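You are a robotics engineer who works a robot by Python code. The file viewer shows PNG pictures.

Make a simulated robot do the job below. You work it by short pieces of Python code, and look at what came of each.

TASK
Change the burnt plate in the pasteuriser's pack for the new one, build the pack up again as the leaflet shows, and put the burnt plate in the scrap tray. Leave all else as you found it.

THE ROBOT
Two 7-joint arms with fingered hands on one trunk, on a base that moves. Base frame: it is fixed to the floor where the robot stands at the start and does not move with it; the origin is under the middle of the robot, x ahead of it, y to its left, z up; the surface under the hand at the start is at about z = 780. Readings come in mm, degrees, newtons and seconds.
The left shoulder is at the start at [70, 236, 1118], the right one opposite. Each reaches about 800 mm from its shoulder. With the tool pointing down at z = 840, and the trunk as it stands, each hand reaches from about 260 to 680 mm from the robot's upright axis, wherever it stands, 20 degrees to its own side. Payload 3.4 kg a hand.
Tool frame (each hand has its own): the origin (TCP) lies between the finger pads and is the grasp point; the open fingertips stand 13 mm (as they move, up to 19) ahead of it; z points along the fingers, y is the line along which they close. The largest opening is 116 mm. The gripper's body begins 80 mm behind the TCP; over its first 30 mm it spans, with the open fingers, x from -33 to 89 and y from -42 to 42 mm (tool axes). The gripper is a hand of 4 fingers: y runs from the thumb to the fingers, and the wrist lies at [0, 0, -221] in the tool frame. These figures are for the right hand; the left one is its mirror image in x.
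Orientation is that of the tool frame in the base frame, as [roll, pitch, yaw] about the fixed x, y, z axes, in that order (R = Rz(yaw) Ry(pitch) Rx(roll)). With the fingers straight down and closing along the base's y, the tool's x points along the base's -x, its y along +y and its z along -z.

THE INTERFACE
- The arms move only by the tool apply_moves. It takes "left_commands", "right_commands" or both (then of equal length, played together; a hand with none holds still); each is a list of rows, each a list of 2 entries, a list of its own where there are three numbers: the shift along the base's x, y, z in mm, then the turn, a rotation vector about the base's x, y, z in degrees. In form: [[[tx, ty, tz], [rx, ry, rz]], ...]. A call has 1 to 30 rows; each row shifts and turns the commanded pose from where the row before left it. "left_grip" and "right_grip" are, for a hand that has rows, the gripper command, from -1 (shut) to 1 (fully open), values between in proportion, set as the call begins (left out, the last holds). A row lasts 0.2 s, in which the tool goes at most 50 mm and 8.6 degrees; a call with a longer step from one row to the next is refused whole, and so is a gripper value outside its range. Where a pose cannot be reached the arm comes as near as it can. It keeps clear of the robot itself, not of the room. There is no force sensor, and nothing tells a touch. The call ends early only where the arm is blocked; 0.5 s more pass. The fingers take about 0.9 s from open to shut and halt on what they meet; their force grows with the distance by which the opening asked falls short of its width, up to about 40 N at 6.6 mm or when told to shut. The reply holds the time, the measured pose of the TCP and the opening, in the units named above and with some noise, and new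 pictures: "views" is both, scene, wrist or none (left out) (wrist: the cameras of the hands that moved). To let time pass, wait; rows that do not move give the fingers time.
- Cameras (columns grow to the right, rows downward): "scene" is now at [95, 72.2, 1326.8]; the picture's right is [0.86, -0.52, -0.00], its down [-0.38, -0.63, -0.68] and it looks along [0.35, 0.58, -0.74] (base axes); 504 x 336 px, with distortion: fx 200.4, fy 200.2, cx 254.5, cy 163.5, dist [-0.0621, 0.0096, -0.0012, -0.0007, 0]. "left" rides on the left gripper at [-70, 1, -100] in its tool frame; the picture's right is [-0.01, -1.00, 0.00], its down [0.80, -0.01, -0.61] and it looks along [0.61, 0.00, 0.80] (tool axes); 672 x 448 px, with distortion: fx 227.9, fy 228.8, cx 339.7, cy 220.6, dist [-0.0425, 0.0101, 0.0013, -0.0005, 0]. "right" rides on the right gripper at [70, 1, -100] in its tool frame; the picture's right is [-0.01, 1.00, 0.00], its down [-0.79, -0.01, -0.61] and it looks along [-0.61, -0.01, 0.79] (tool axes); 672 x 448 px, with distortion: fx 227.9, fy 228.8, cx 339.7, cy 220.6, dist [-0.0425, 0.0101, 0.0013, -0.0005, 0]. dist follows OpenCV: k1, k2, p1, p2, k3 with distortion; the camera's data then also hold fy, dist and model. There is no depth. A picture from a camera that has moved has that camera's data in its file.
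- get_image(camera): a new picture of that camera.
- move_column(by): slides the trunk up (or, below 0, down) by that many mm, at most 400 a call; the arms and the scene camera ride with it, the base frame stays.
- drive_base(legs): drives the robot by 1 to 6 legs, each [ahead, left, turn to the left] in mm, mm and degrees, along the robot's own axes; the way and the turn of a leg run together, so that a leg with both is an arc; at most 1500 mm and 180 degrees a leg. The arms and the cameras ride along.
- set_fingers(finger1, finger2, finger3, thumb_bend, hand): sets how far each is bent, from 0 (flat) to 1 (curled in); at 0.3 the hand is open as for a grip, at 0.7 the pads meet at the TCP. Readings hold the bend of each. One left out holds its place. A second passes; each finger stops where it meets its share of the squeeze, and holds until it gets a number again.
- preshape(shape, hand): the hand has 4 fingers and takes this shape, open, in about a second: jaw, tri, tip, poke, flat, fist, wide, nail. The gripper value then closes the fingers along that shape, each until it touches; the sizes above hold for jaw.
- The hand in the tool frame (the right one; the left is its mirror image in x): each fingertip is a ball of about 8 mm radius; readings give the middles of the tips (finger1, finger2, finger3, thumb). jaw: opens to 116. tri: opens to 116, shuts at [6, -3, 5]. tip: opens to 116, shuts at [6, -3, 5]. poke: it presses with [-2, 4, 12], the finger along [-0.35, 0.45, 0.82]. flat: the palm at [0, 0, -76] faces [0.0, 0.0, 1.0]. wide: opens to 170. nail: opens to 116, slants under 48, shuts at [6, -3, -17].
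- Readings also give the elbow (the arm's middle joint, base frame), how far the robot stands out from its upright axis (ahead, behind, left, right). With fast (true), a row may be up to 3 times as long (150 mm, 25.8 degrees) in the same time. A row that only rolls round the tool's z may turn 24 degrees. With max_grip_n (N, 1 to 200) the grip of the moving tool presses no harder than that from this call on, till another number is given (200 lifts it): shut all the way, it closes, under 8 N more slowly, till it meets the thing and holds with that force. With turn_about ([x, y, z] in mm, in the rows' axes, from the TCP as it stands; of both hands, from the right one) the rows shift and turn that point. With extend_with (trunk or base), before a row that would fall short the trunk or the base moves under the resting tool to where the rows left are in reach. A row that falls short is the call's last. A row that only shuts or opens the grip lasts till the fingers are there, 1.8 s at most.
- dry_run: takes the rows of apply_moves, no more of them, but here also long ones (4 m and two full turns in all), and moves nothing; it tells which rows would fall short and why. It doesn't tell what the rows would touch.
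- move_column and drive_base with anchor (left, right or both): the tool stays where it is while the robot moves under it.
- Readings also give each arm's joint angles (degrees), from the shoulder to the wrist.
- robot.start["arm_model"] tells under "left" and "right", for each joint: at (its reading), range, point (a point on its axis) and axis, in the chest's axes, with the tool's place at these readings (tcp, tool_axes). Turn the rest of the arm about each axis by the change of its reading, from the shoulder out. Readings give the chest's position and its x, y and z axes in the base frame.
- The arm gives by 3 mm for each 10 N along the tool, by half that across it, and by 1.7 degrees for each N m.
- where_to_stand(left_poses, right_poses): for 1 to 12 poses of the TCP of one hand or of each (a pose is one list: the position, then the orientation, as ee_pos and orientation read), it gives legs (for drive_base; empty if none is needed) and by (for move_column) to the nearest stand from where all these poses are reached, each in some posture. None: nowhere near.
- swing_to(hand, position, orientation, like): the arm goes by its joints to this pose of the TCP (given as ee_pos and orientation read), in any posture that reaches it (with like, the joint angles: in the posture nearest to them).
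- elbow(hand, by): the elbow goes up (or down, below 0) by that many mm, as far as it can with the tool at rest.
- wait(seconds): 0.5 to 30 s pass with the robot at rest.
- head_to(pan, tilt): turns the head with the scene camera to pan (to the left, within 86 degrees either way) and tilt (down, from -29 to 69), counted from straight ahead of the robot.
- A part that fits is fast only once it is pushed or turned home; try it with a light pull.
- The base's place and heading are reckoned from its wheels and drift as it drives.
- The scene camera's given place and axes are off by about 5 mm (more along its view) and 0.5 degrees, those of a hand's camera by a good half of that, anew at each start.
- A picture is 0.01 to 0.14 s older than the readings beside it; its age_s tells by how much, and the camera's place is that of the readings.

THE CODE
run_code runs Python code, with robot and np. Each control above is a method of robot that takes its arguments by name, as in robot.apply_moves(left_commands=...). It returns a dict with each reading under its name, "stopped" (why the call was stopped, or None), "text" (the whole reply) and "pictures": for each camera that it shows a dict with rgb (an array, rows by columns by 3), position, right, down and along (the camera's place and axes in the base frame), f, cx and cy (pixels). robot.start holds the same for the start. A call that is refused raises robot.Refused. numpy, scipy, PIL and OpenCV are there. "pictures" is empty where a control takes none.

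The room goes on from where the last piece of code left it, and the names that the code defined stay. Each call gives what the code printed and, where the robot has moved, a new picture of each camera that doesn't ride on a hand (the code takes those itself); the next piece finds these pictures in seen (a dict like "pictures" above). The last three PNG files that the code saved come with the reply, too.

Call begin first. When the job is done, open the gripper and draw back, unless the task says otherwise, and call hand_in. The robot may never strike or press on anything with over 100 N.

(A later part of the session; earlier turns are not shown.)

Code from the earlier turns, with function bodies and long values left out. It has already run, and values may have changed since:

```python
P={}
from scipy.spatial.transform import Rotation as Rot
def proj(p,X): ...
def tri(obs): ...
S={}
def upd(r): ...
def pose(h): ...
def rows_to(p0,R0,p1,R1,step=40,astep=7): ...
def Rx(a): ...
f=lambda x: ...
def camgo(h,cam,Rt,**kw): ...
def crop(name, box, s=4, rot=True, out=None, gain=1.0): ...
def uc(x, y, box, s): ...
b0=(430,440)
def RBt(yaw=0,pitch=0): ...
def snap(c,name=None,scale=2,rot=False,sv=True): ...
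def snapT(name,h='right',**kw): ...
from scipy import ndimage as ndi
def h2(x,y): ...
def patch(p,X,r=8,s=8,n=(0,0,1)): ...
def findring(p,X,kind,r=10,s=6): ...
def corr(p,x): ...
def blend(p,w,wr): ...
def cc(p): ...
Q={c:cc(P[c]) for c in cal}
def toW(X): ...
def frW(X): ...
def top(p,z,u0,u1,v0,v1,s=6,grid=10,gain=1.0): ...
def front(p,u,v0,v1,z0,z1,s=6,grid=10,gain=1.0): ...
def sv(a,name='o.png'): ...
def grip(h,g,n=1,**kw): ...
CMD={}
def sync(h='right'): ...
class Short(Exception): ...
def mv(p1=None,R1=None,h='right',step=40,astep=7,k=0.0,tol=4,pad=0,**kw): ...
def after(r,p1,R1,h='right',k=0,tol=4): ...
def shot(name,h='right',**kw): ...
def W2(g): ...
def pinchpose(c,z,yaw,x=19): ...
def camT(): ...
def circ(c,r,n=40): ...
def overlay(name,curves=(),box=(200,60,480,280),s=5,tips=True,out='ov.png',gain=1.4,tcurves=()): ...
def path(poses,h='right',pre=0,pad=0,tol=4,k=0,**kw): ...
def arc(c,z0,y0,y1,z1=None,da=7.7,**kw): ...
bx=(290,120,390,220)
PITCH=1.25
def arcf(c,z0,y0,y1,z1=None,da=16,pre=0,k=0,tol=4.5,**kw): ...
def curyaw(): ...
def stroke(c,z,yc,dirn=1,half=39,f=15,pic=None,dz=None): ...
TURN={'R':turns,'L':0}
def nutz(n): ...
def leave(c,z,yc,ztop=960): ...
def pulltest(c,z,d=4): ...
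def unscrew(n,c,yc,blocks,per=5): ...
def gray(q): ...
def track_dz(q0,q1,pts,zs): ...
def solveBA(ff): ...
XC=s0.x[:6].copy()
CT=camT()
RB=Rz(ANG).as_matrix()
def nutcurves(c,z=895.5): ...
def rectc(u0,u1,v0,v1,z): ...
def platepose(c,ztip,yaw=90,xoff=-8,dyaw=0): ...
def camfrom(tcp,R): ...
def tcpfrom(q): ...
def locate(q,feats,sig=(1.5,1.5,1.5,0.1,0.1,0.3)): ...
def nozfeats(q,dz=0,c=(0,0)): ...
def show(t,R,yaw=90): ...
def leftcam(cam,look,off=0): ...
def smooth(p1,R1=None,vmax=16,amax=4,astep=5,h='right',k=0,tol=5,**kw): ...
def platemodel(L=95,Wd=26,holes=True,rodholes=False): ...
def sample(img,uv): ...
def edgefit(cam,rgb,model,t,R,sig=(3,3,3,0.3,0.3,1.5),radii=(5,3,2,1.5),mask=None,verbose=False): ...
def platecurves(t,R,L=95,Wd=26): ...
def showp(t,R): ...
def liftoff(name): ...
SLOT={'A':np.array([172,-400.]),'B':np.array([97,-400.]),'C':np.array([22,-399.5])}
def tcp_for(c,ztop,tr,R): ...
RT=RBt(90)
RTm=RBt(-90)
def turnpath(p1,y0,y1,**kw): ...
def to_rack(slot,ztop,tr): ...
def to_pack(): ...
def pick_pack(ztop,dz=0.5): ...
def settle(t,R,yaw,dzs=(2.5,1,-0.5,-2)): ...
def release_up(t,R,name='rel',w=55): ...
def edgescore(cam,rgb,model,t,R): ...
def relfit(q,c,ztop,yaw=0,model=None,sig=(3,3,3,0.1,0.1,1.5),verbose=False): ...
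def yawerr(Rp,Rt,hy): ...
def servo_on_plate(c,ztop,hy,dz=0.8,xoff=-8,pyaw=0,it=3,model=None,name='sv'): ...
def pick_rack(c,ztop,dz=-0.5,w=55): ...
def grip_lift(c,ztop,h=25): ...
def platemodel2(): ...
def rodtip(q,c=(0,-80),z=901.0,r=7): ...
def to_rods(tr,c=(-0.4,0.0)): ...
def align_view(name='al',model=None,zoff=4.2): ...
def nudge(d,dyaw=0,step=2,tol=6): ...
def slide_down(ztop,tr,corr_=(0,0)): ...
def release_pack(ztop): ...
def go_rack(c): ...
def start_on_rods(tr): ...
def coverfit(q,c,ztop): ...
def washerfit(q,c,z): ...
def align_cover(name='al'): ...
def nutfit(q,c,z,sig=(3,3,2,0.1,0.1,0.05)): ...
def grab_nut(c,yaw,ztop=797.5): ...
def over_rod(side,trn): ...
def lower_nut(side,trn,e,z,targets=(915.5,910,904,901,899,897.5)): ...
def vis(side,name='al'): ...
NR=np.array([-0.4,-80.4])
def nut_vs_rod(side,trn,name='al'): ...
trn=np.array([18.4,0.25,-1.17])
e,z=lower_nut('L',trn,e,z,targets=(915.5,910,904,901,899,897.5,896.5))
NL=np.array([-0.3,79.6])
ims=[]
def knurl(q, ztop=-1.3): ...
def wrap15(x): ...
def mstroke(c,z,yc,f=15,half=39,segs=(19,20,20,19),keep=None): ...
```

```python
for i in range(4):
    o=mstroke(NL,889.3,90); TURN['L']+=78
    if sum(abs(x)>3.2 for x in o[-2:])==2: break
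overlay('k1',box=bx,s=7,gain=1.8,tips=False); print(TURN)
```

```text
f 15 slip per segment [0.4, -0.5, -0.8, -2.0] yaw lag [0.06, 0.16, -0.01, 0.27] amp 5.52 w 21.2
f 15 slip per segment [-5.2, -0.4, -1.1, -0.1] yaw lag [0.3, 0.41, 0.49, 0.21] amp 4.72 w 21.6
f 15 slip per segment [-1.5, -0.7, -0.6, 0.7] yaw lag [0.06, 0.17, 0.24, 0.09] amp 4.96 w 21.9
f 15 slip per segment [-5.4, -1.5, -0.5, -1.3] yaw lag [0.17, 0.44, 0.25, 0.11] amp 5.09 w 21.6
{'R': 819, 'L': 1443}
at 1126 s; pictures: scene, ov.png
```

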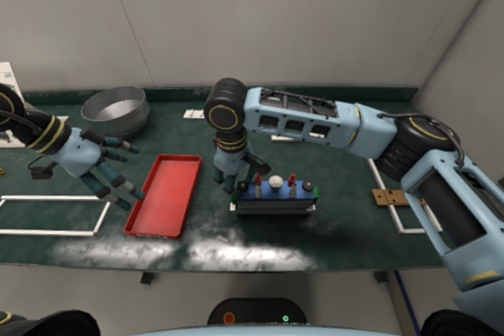

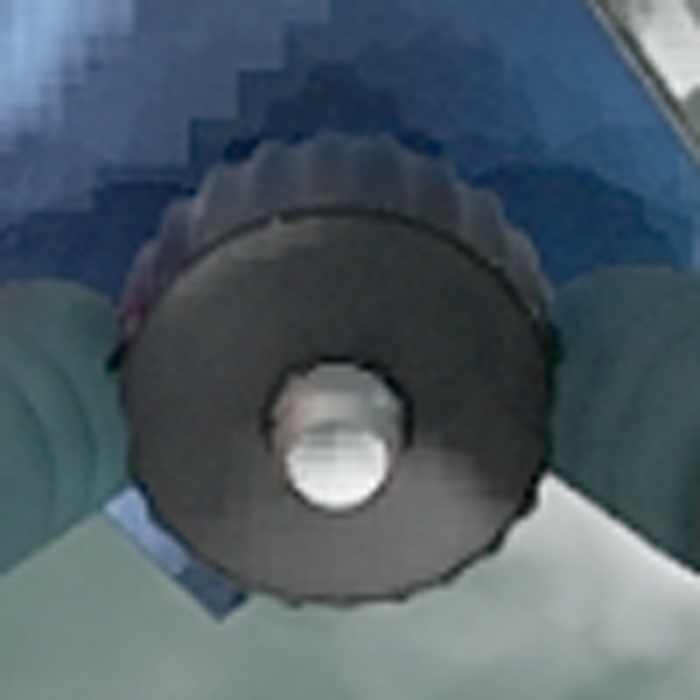

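```python
leave(NL,889.3,90,965)
mv([-20,20,985],RBt(0),astep=8.5,k=0.5,tol=5)
upd(robot.preshape(shape='wide',hand='right'))
mv([-80,10,975],RBt(0,10),k=0.4,tol=5)
Rf=RBt(0,25); tf=np.array([-180,10,925.])-RB.T@Rf.apply([70,1,-100]); print(tf)
p0,R0=CMD['right']; print(robot.dry_run(right_commands=rows_to(p0,R0,frW(tf),Rf))['text'], S['trunk travel left (down, up)'])
```

```text
[-74.3    9.   863.95]
every row is in reach
right fingertips at the last pose, as now bent (base frame): [[268.0, 464.0, 868.0], [301.0, 477.0, 883.0], [368.0, 300.0, 884.0], [336.0, 292.0, 865.0]] [-622.0, 318.0]
at 1135 s; pictures: scene
```

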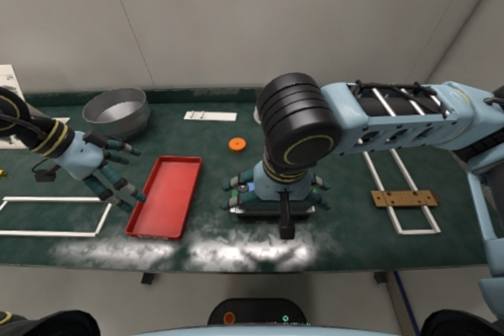

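```python
mv(tf,Rf,step=20,tol=6); q=shot('f2',rot=True)
# the earlier front view v1, relocated on the pack from its nozzle tips and cover corner
b1=(300,200)
ft=[(frW([-14,-42,920.3]),uc(1170,85,b1,3)),(frW([14,42,920.3]),uc(527,87,b1,3)),(frW([-26,-95,876.5]),uc(1601,488,b1,3)),(frW([0,-80,901]),uc(1453,250,b1,3))]
q1=corr(P['v1'],XC); print(toW(q1['position']))
q1=dict(q1); q1['position']=q1['position']+ (frW([-14,-42,920.3])-tri([(corr(P['v1'],XC),*uc(1170,85,b1,3)),(corr(P['v0'],XC),*uc(1017,318,b0,4))])[0])
t,R,q1b,res=locate(q1,ft,sig=(5,5,5,0.15,0.15,1.5)); print(res,toW(q1b['position']),toW(q['position'])); q1b['rgb']=P['v1']['rgb']
sv(np.vstack([front(q1b,0,-115,115,865,925,7,gain=1.5),front(q,0,-115,115,865,925,7,gain=1.5)]),'t1.png')
sv(np.vstack([front(q1b,-26,-115,115,810,885,7,gain=1.5),front(q,-26,-115,115,810,885,7,gain=1.5)]),'t2.png')
```

```text
[-185.03  -30.39  926.42]
0.4638362776816507 [-187.14  -31.3   925.64] [-174.29   11.71  921.51]
at 1137 s; pictures: scene, f2.png, t1.png, t2.png
```

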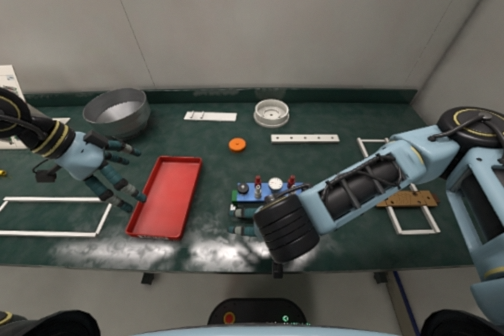

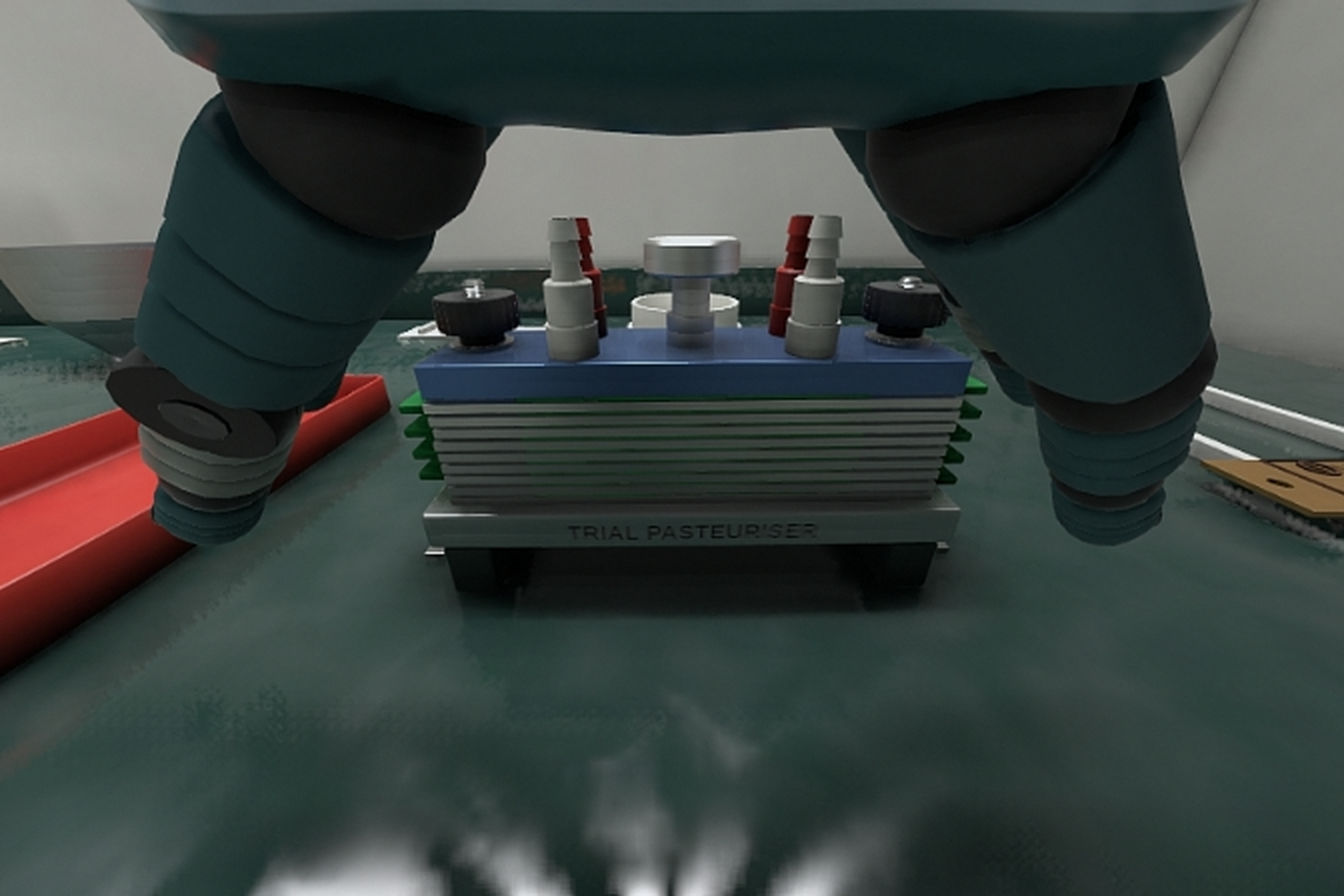

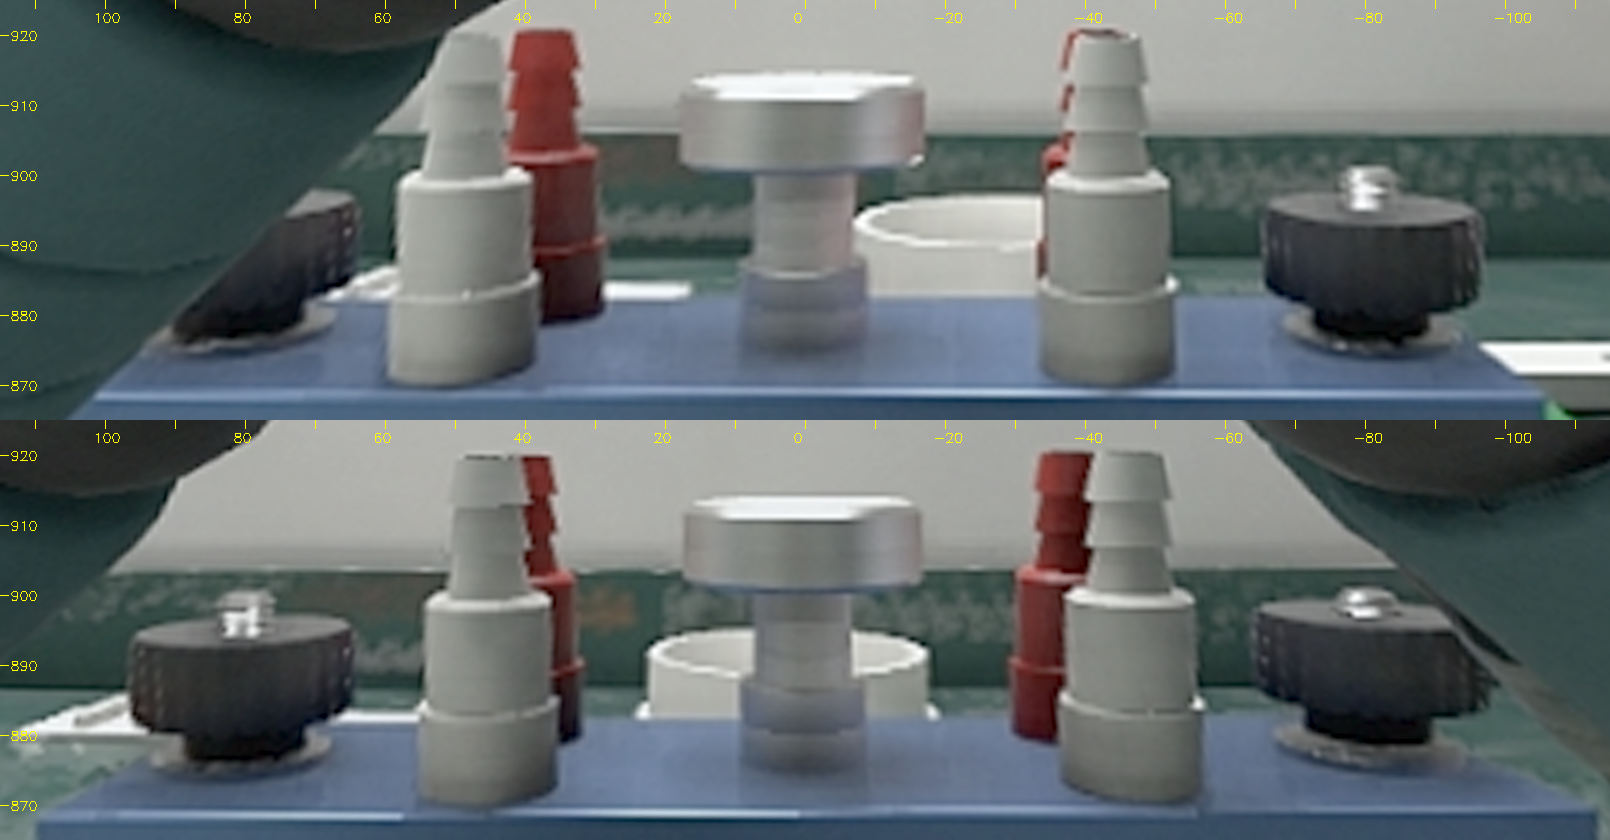

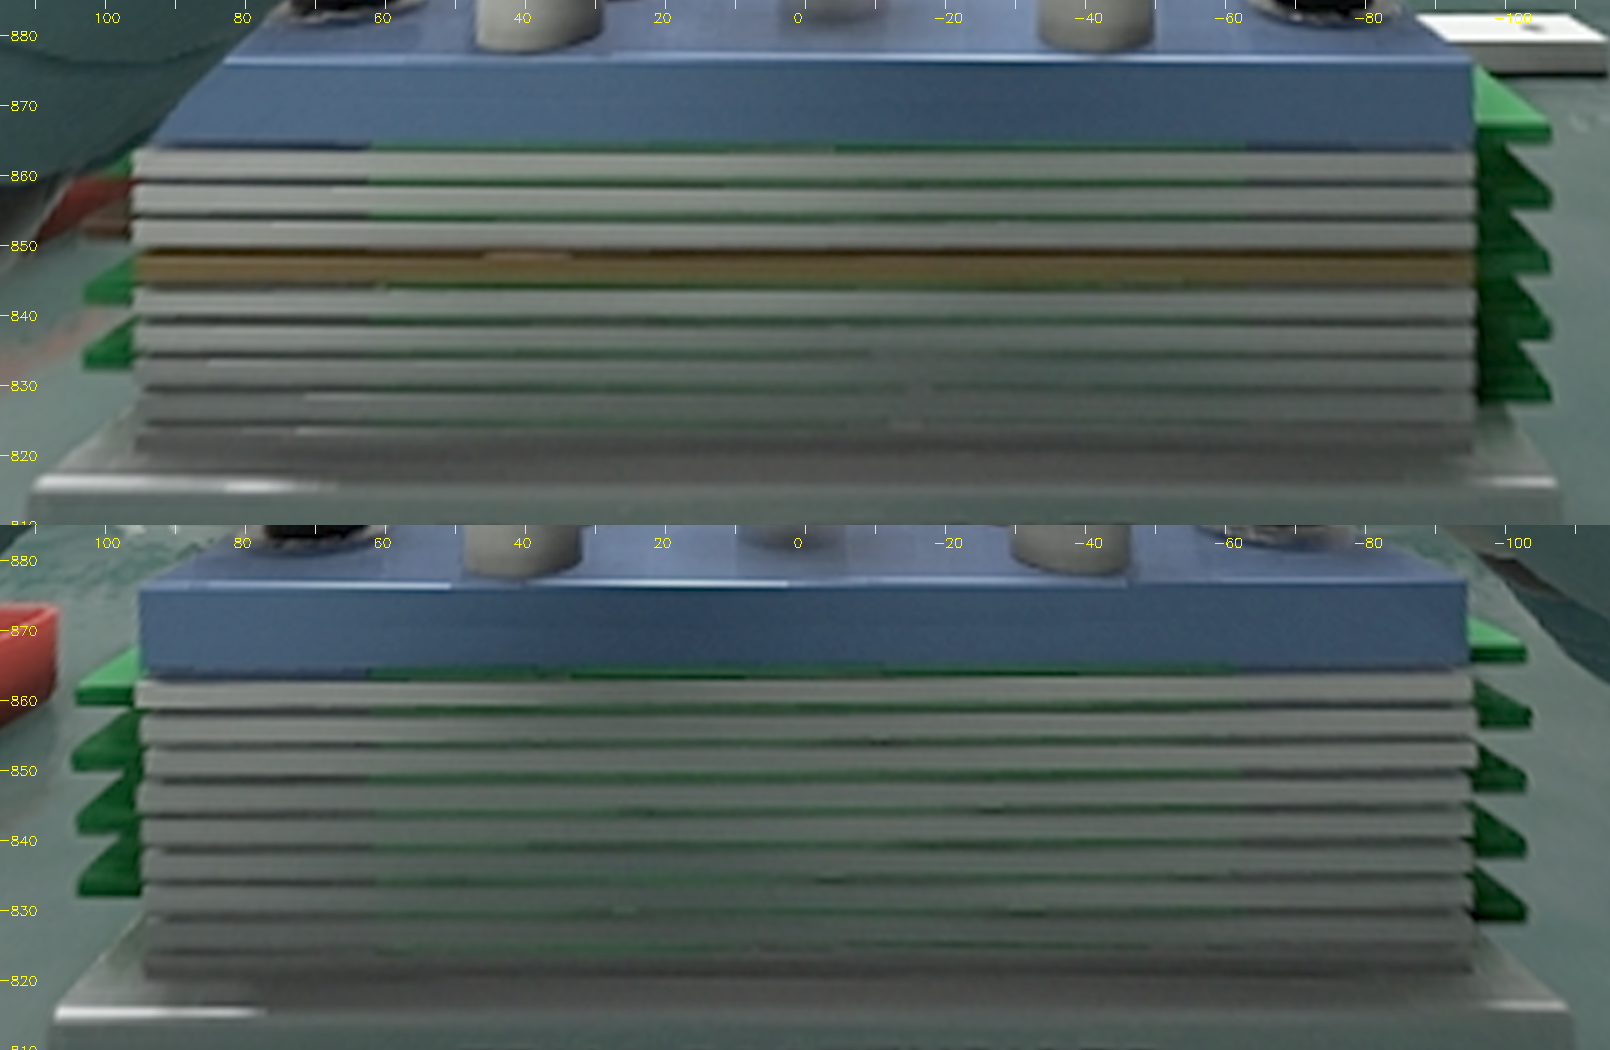

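```python
mv([-85,10,980],RBt(0,10),step=25,k=0.4,tol=6); upd(robot.preshape(shape='jaw',hand='right'))
t,R=pinchpose(NR,965,-90); mv(t,R,astep=8.5,k=0.5,tol=5,right_grip=W2(42))
t,R=pinchpose(NR,915,-90); mv(t,R,k=0.5,tol=5)
t,R=pinchpose(NR,890,-90); print(mv(t,R,step=12,k=0.5,tol=5))
t,R=vis('R'); print(toW(t))
for i in range(5):
    w=stroke(NR,890,-90,dirn=-1,dz=-0.4); TURN['R']+=78; print(w)
for i in range(2):
    o=mstroke(NR,889.3,-90); TURN['R']+=78
a=overlay('k1',box=bx,s=7,gain=1.8,out=None,tips=False); b=overlay('n2',box=bx,s=7,gain=1.8,out=None,tips=False); sv(np.hstack([a,b])); print(TURN)
```

```text
(array([-0.17, -0.48, -0.3 ]), array([ 0.1 ,  0.3 , -0.05]))
[ -0.28 -99.83 893.85]
(21.4, [-0.2, 0.9, -1.2], [-0.4, 1.5, -0.7])
(22.0, [0.6, 0.1, 0.6], [-1.5, 0.4, 0.5])
(21.9, [0.1, -0.8, -1.1], [-0.7, 0.6, 0.5])
(20.8, [-0.1, -0.0, 1.7], [-0.6, 1.5, 2.0])
(22.8, [-0.1, 1.4, 2.0], [0.3, 1.9, 1.0])
f 15 slip per segment [-0.4, -1.3, -1.0, -0.5] yaw lag [0.3, 0.16, 0.29, 0.15] amp 3.59 w 22.3
f 15 slip per segment [-2.9, -1.0, -0.6, -0.6] yaw lag [0.02, 0.23, 0.25, 0.33] amp 3.48 w 21.7
{'R': 1365, 'L': 1443}
at 1190 s; pictures: scene, o.png
```

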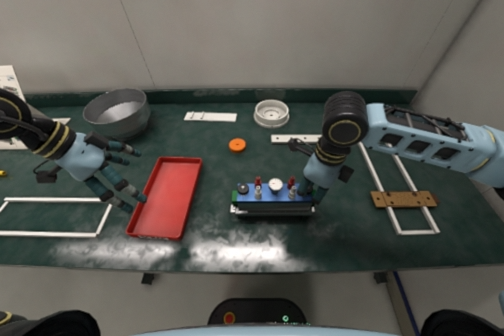

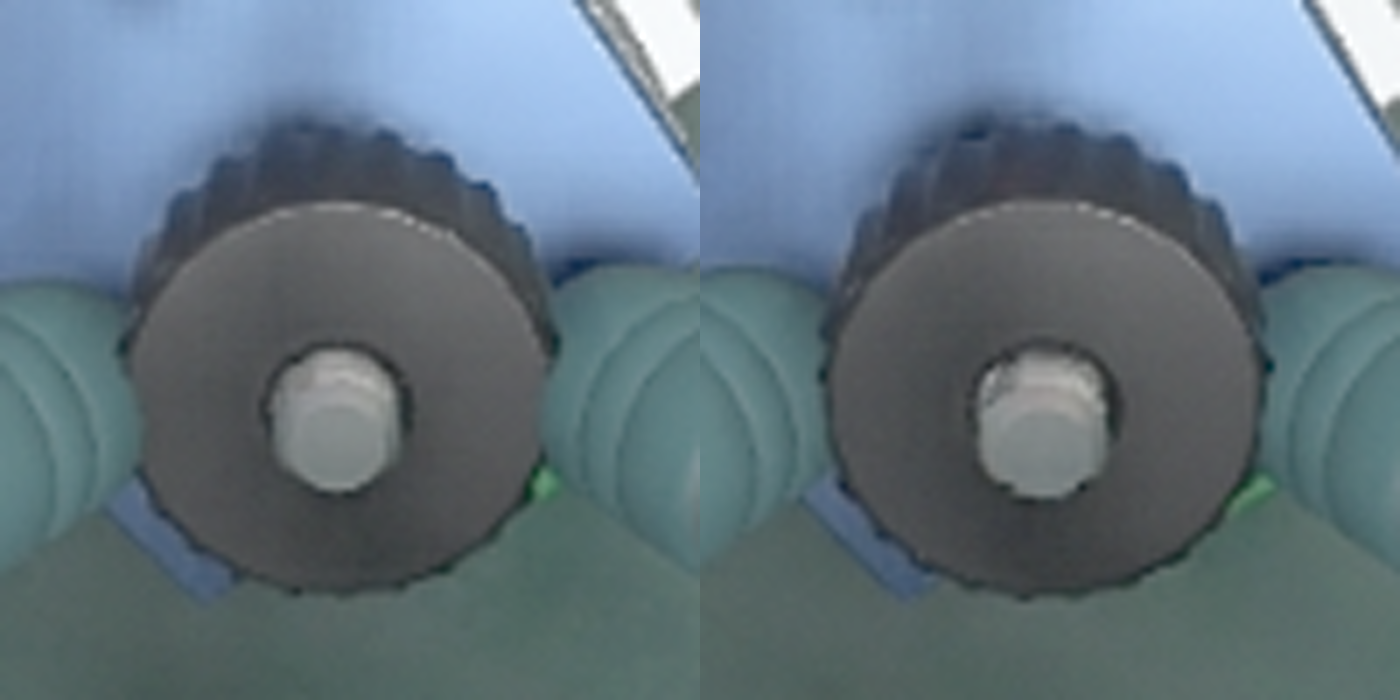

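```python
ims=[]
for i in range(4):
    o=mstroke(NR,888.6,-90); TURN['R']+=78; ims.append(overlay('k1',box=bx,s=5,gain=1.8,out=None,tips=False))
    if sum(abs(x)>3.2 for x in o[-2:])==2: break
sv(np.hstack(ims)); print(TURN)
```

```text
f 15 slip per segment [-5.6, -0.6, 0.8, -1.3] yaw lag [0.02, 0.28, 0.24, 0.06] amp 3.66 w 21.3
f 15 slip per segment [-3.5, -1.4, 0.5, -1.0] yaw lag [0.23, 0.32, 0.27, 0.16] amp 3.25 w 22.0
f 15 slip per segment [0.0, -5.4, -4.6, -4.8] yaw lag [0.31, 0.2, 0.0, 0.31] amp 3.68 w 22.0
{'R': 1599, 'L': 1443}
at 1218 s; pictures: scene, o.png
```

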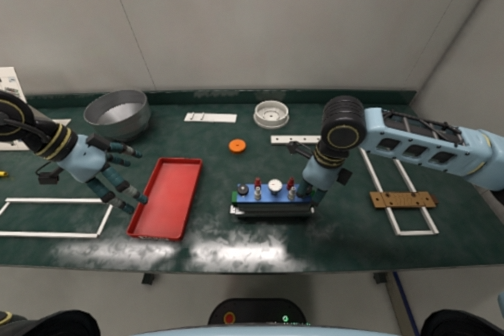

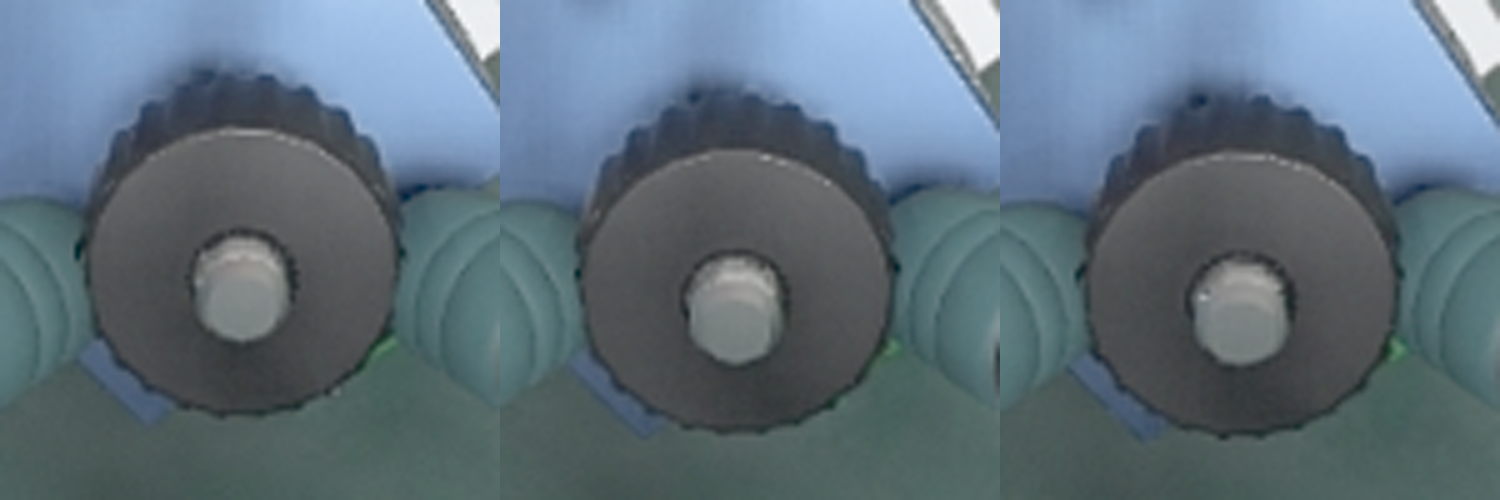

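```python
o=mstroke(NR,888.6,-90,f=30,half=20,segs=(5,)*8)
o=mstroke(NR,888.6,-90,f=40,half=15,segs=(5,)*6)
overlay('k1',box=bx,s=7,gain=1.8,tips=False)
```

```text
f 30 slip per segment [-4.1, -5.5, -6.0, -4.3, -4.9, -4.6, -5.1, -6.8] yaw lag [0.62, 0.41, 0.39, 0.58, 0.52, 0.85, 0.69, 0.26] amp 2.69 w 22.2
f 40 slip per segment [3.9, 2.9, -6.1, -3.9, -4.9, -4.3] yaw lag [0.19, 0.42, 0.71, 0.65, 0.79, 1.31] amp 4.12 w 23.8
at 1236 s; pictures: scene, ov.png
```

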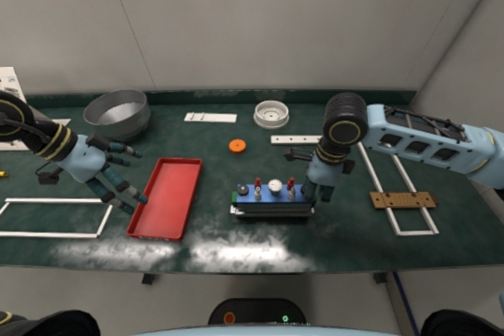

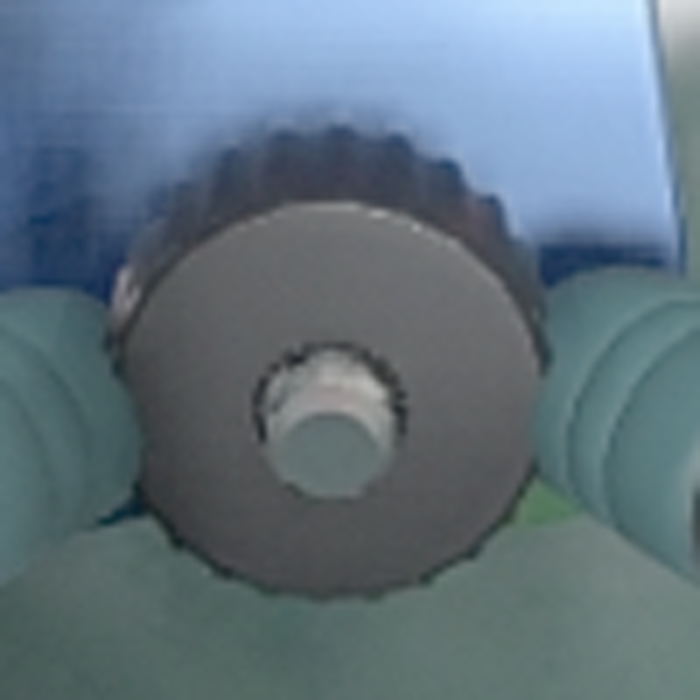

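```python
leave(NR,888.8,-90,965)
mv([0,0,978],RBt(0),astep=8.5,k=0.5,tol=5)
t,R=pinchpose(NL,960,90); mv(t,R,astep=8.5,k=0.5,tol=5)
t,R=pinchpose(NL,915,90); mv(t,R,k=0.5,tol=5)
t,R=pinchpose(NL,888.8,90); print(mv(t,R,step=12,k=0.5,tol=5)); shot('n8',sv=False)
ims=[overlay('kl2',box=bx,s=5,gain=1.8,out=None,tips=False),overlay('n8',box=bx,s=5,gain=1.8,out=None,tips=False)]
for i in range(4):
    o=mstroke(NL,888.6,90); TURN['L']+=78
    if sum(abs(x)>3.2 for x in o[-2:])==2: break
ims.append(overlay('k1',box=bx,s=5,gain=1.8,out=None,tips=False))
sv(np.hstack(ims)); print(TURN)
```

```text
(array([0.45, 1.45, 0.53]), array([-0.1 ,  0.3 , -0.15]))
f 15 slip per segment [2.9, -2.4, -1.0, 5.8] yaw lag [0.11, 0.23, 0.17, 0.53] amp 5.18 w 20.7
f 15 slip per segment [-3.4, -5.0, 3.4, 3.0] yaw lag [0.45, 0.36, 0.2, 0.55] amp 4.97 w 20.9
f 15 slip per segment [-2.9, -6.2, -5.1, -3.4] yaw lag [0.48, 0.07, 0.1, 0.41] amp 5.02 w 21.9
{'R': 1599, 'L': 1677}
at 1273 s; pictures: scene, o.png
```

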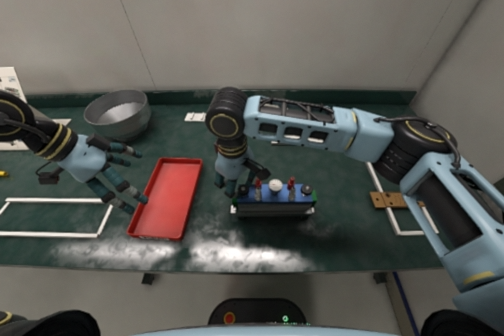

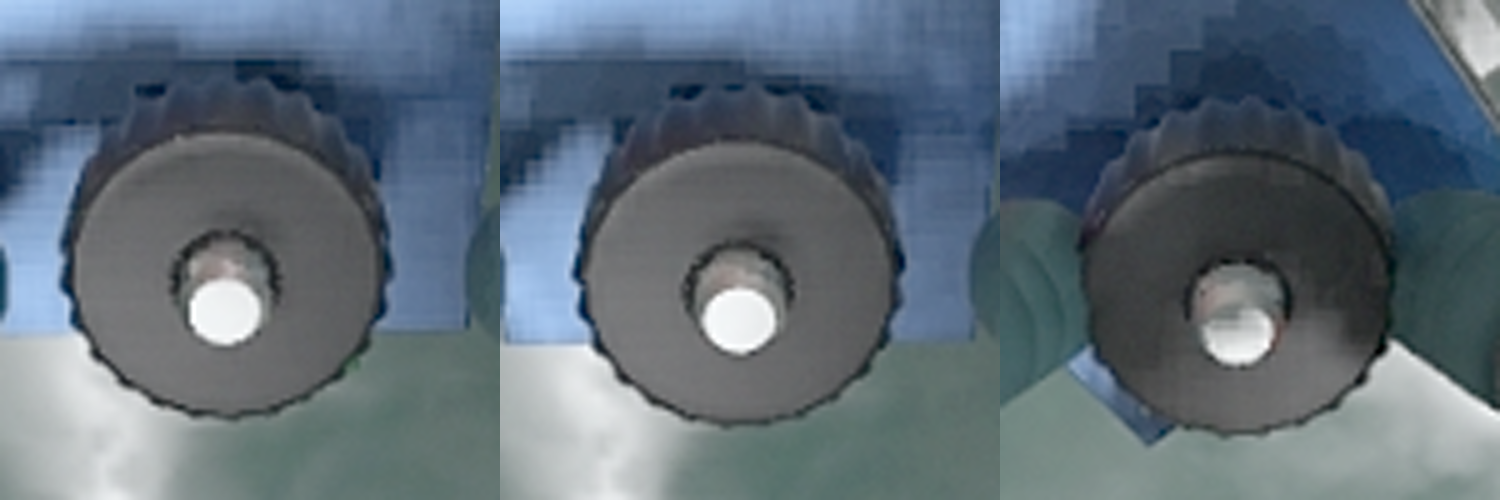

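```python
o=mstroke(NL,888.4,90,f=30,half=20,segs=(5,)*8)
o=mstroke(NL,888.4,90,f=38,half=15,segs=(5,)*6)
arcf(NL,888.8,curyaw(),90,pre=1,k=0.5,right_grip=W2(42)); shot('n9',sv=False)
sv(np.hstack([overlay(n,box=bx,s=5,gain=1.8,out=None,tips=False) for n in('kl2','n8','n9')]))
```

```text
f 30 slip per segment [-4.8, -5.1, -5.6, -5.0, -4.9, -4.9, -5.3, -5.5] yaw lag [0.72, 0.5, 0.11, 0.38, 0.69, 0.6, 0.43, 0.45] amp 3.73 w 20.5
f 38 slip per segment [1.7, -0.5, -4.6, -4.1, -5.3, -6.0] yaw lag [0.18, 0.36, 0.56, 0.8, 1.13, 0.44] amp 1.73 w 23.4
at 1294 s; pictures: scene, o.png
```

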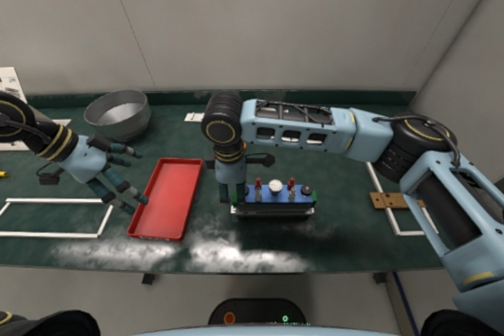

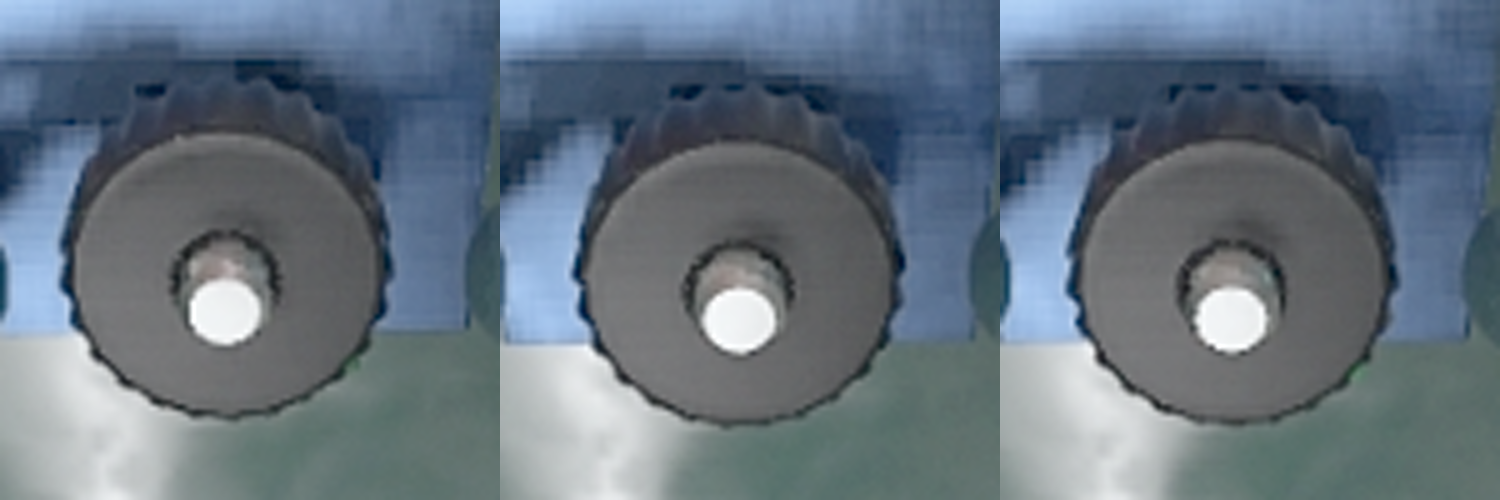

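```python
def wphase(n,yc):
    q=Q[n]; ph,am=knurl(q); return round(ph,1),round(am,1),show(*tcpfrom(q),yaw=yc)[1][2]
print(wphase('n9',90))
o=mstroke(NL,888.2,90,f=40,half=15,segs=(10,10,10))
arcf(NL,888.8,curyaw(),90,pre=1,k=0.5,right_grip=W2(42)); shot('n10',sv=False); print(wphase('n10',90))
sv(np.hstack([overlay(n,box=bx,s=7,gain=1.8,out=None,tips=False) for n in('n9','n10')]))
```

```text
(np.float64(6.3), np.float64(5.0), -0.22)
f 40 slip per segment [5.4, 5.4, 5.4] yaw lag [0.53, 0.81, 1.08] amp 4.62 w 23.3
(np.float64(7.3), np.float64(4.7), 0.09)
at 1302 s; pictures: scene, o.png
```

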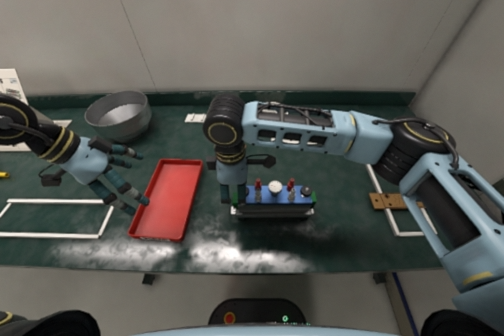

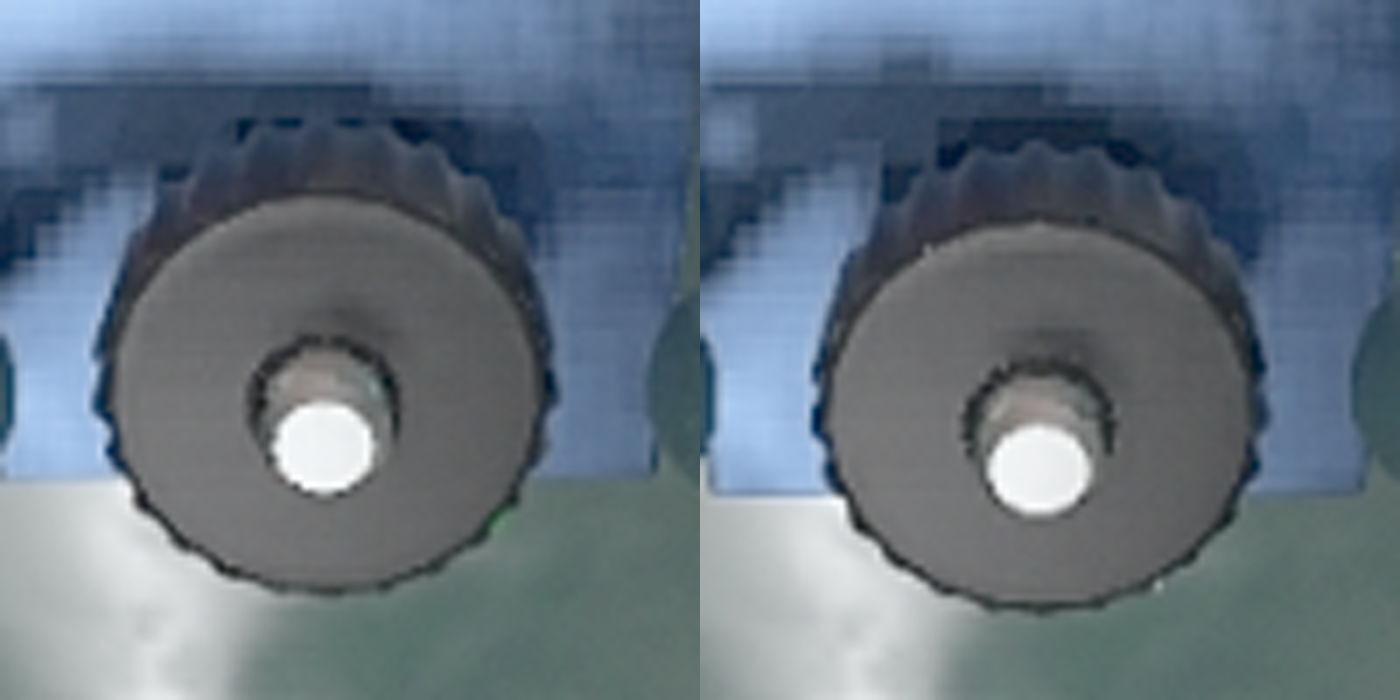

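```python
t,R=pinchpose(NL,965,90); mv(t,R,k=0.5,tol=5)
mv([40,110,985],RT,k=0.4,tol=5,right_grip=1); shot('tr0')
mv([0,-60,985],RT,k=0.4,tol=5,right_grip=W2(60))
smooth([20,-190,985],RT,vmax=40,amax=15)
turnpath([SLOT['C'][0]-10,SLOT['C'][1]+10,900],90,-90,k=0.5,tol=5)
c=pick_rack(SLOT['C'],795.7,dz=0.8,w=60); tr=grip_lift(c,795.7)
sv(top(Q['tr0'],805,-110,220,190,400,3,grid=20),'t1.png')
```

```text
seen ([20.04, -399.07, 795.39], [-0.01, 0.01, -0.64]) [-8.72 -0.75 26.06]
 corr [-0.75 -0.72  0.54] -0.9117847089788578
 plate ([20.68, -398.15, 795.68], [-0.0, 0.01, -0.7]) in tool [-7.51 -0.14  7.  ] err [-0.13  0.5  -1.6 ] yaw err 0.36
 plate ([19.28, -398.82, 796.0], [-0.02, 0.0, -0.74]) in tool [-7.29 -0.97  6.22] err [-0.96  0.72 -0.82] yaw err -0.15
 plate ([20.37, -398.34, 795.98], [-0.19, 0.06, -0.75]) in tool [-7.87  0.27  5.08] err [0.27 0.13 0.32] yaw err -0.16
46.1 [[19.9, 32.6, 5.5], [-19.0, 32.4, 4.9], [-19.5, -31.2, 4.4], [17.8, -30.9, 3.7]]
([19.89, -398.66, 819.89], [0.32, -0.12, -0.99]) [-8.05  0.19  5.26] 46.9
at 1323 s; pictures: scene, tr0.png, ov.png, t1.png
```

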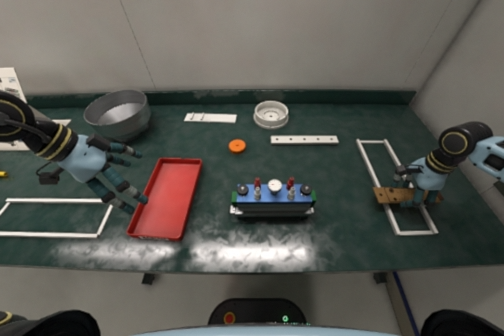

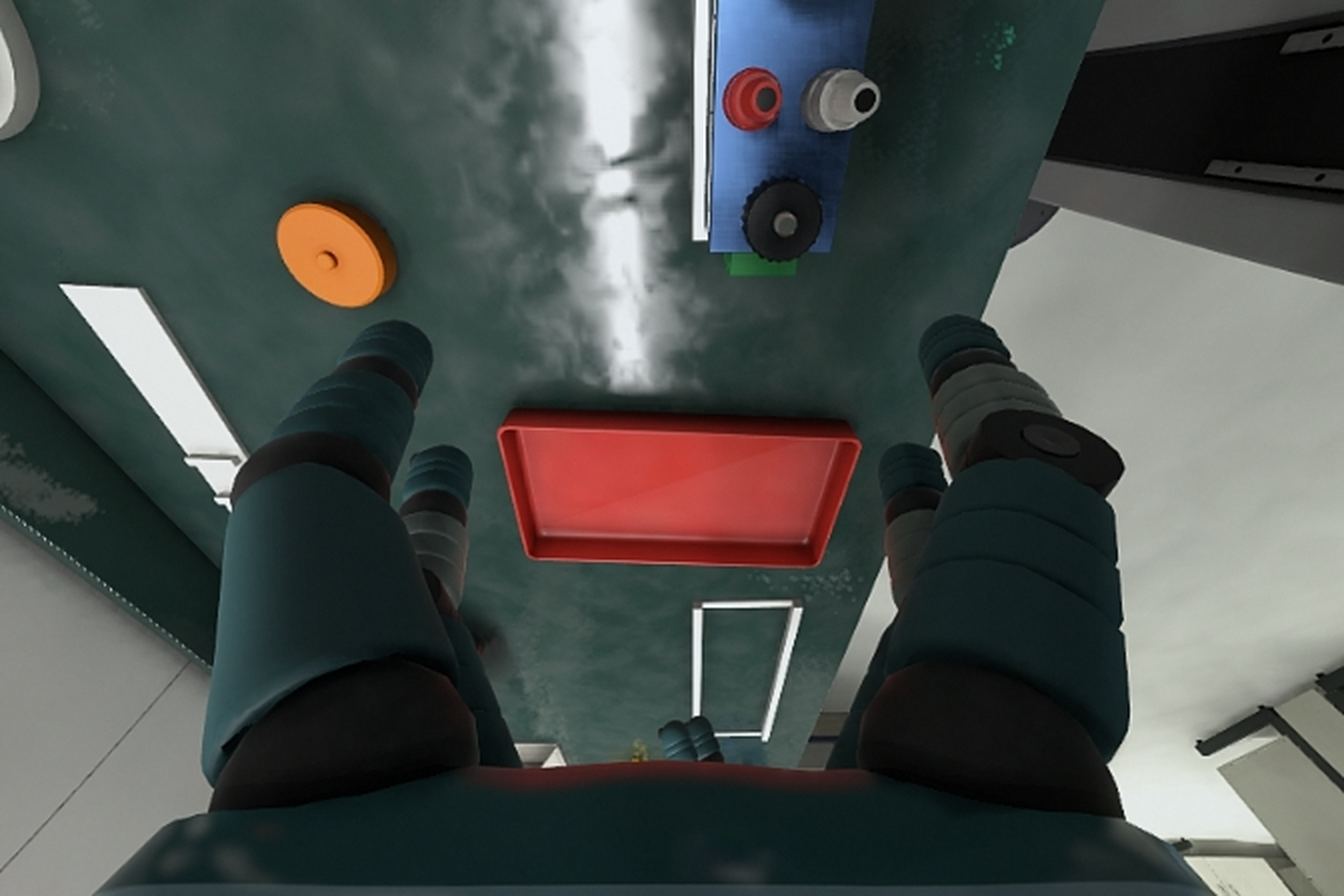

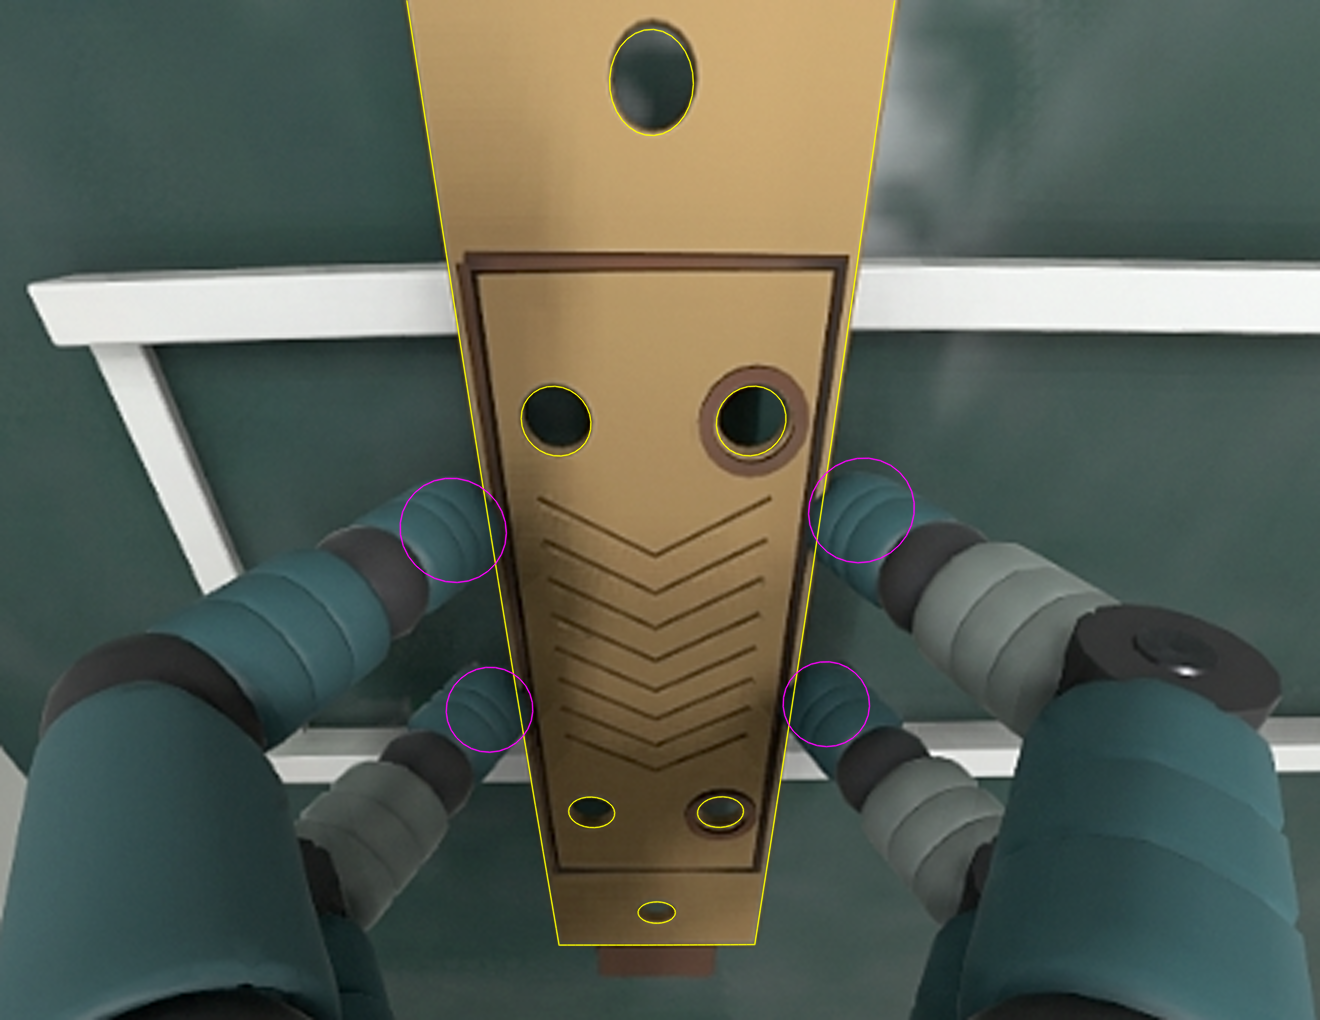

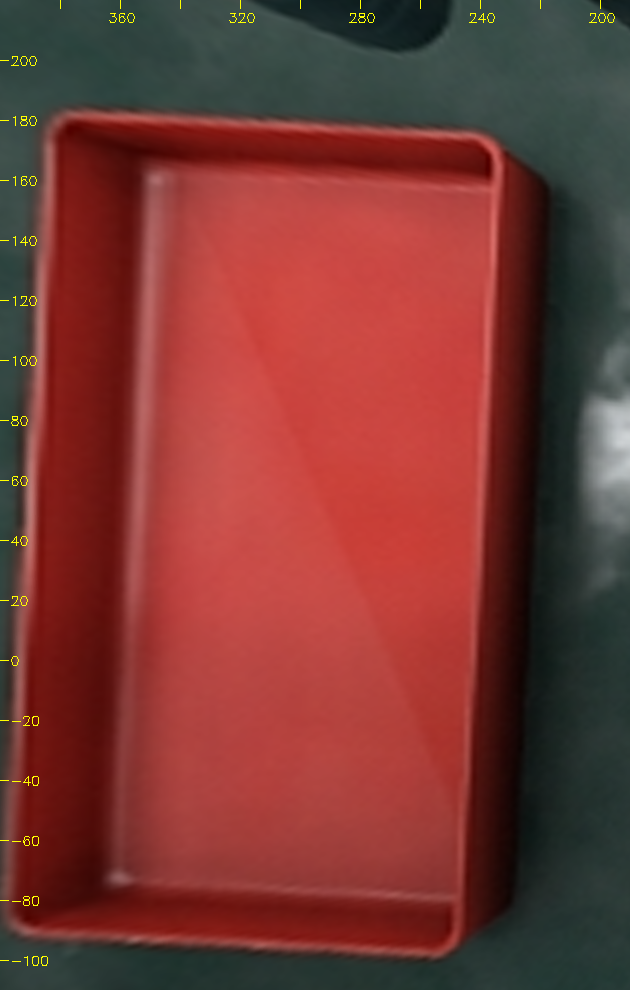

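```python
r=robot.wait(seconds=0.5); upd(r)
print(r['text'])
```

```text
time: 1323.9
left_ee_pos: [261.1, 687.1, 973.0]
left_orientation: [179.8, -23.2, -44.1]
left_grip_width: 115.8
left_shape: jaw
left_bend: [0.3, 0.3, 0.3, 0.3]
left_fingertips: [[-18.9, 66.0, 5.0], [19.5, 66.4, 4.4], [19.1, -65.1, 5.3], [-18.9, -65.7, 4.7]]
left_joint angles: [21.0, 107.3, -15.8, 130.8, -60.8, 64.3, 55.8]
left_elbow: [-104.8, 790.1, 1199.1]
right_ee_pos: [556.4, 43.9, 825.8]
right_orientation: [179.9, -0.2, 110.3]
right_grip_width: 46.9
right_shape: jaw
right_bend: [0.54, 0.54, 0.54, 0.54]
right_fingertips: [[19.9, 32.6, 5.5], [-19.0, 32.4, 4.9], [-19.5, -31.2, 4.4], [17.8, -30.9, 3.7]]
right_joint angles: [66.7, 83.8, -77.8, 102.8, 85.2, -79.6, 19.7]
right_elbow: [309.2, -127.0, 1103.7]
trunk travel left (down, up): [-628.0, 312.0]
robot x, y, heading: [8.9, 301.8, 20.9]
stands out: [483.0, 263.0, 573.0, 565.0]
chest position: [12.8, 300.3, 1121.2]
chest axes: [[0.9343, 0.3564, -0.0017], [-0.3564, 0.9343, 0.0003], [0.0017, 0.0003, 1.0]]
head pan, tilt: [0.0, 50.1]
at 1324 s; pictures: scene
```

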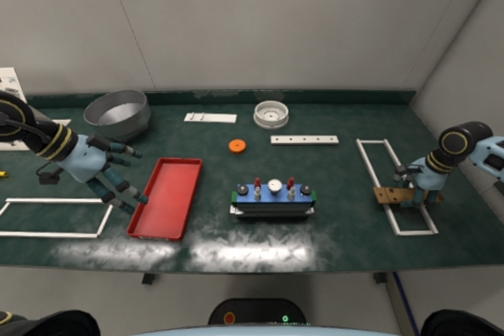

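```python
CMD['left']=pose('left')
print(toW(CMD['left'][0]), toW(CMD['right'][0]), show(*sync(),yaw=-90))
pL,RL=CMD['left']
for tgt in [(-24,480,1070),(-60,520,1070),(-24,520,1050)]:
    r=robot.dry_run(left_commands=rows_to(pL,RL,frW(tgt),RL,40,7))
    print(tgt,r['text'])
def P6(p,R): return list(frW(p))+list(R.as_euler('xyz',degrees=True))
print(robot.where_to_stand(right_poses=[P6((43,316,797),RBt(-2.7)),P6((43,316,985),RBt(-2.7))])['text'])
```

```text
[-25.63 315.19 973.  ] [  19.13 -390.43  825.12] ([19.76, -390.57, 825.12], [0.16, -0.13, -0.65])
(-24, 480, 1070) every row is in reach
left fingertips at the last pose, as now bent (base frame): [[147.0, 806.0, 1057.0], [172.0, 782.0, 1072.0], [264.0, 877.0, 1071.0], [239.0, 901.0, 1056.0]]
(-60, 520, 1070) every row is in reach
left fingertips at the last pose, as now bent (base frame): [[99.0, 831.0, 1057.0], [124.0, 806.0, 1072.0], [216.0, 901.0, 1071.0], [191.0, 925.0, 1056.0]]
(-24, 520, 1050) every row is in reach
left fingertips at the last pose, as now bent (base frame): [[133.0, 844.0, 1036.0], [158.0, 820.0, 1051.0], [250.0, 914.0, 1051.0], [225.0, 939.0, 1036.0]]
legs: [[150.0, 150.0, 0.0]]
by: 0.0
at 1324 s; pictures: scene
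```

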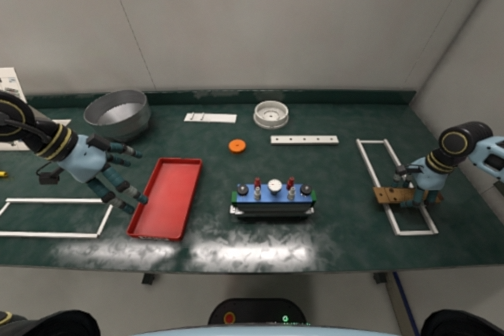

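```python
print(smooth((-24,500,1070),h='left',vmax=30,amax=8,tol=8))
print(smooth((20,-391,990),RTm,vmax=20,amax=4,tol=6))
print(S['right_grip_width'],S['right_joint angles'])
r=upd(robot.head_to(pan=50,tilt=40)); snap('scene','lookleft')
r=upd(robot.head_to(pan=0,tilt=50))
shot('held1')
```

```text
(array([ 2.02,  1.72, -1.3 ]), array([-0.09, -0.04, -0.  ]))
(array([0.39, 0.35, 0.9 ]), array([ 0.2 , -0.1 , -0.15]))
46.9 [79.7, 82.3, -62.8, 101.7, 92.3, -106.7, 19.5]
at 1333 s; pictures: scene, lookleft.png, held1.png
```

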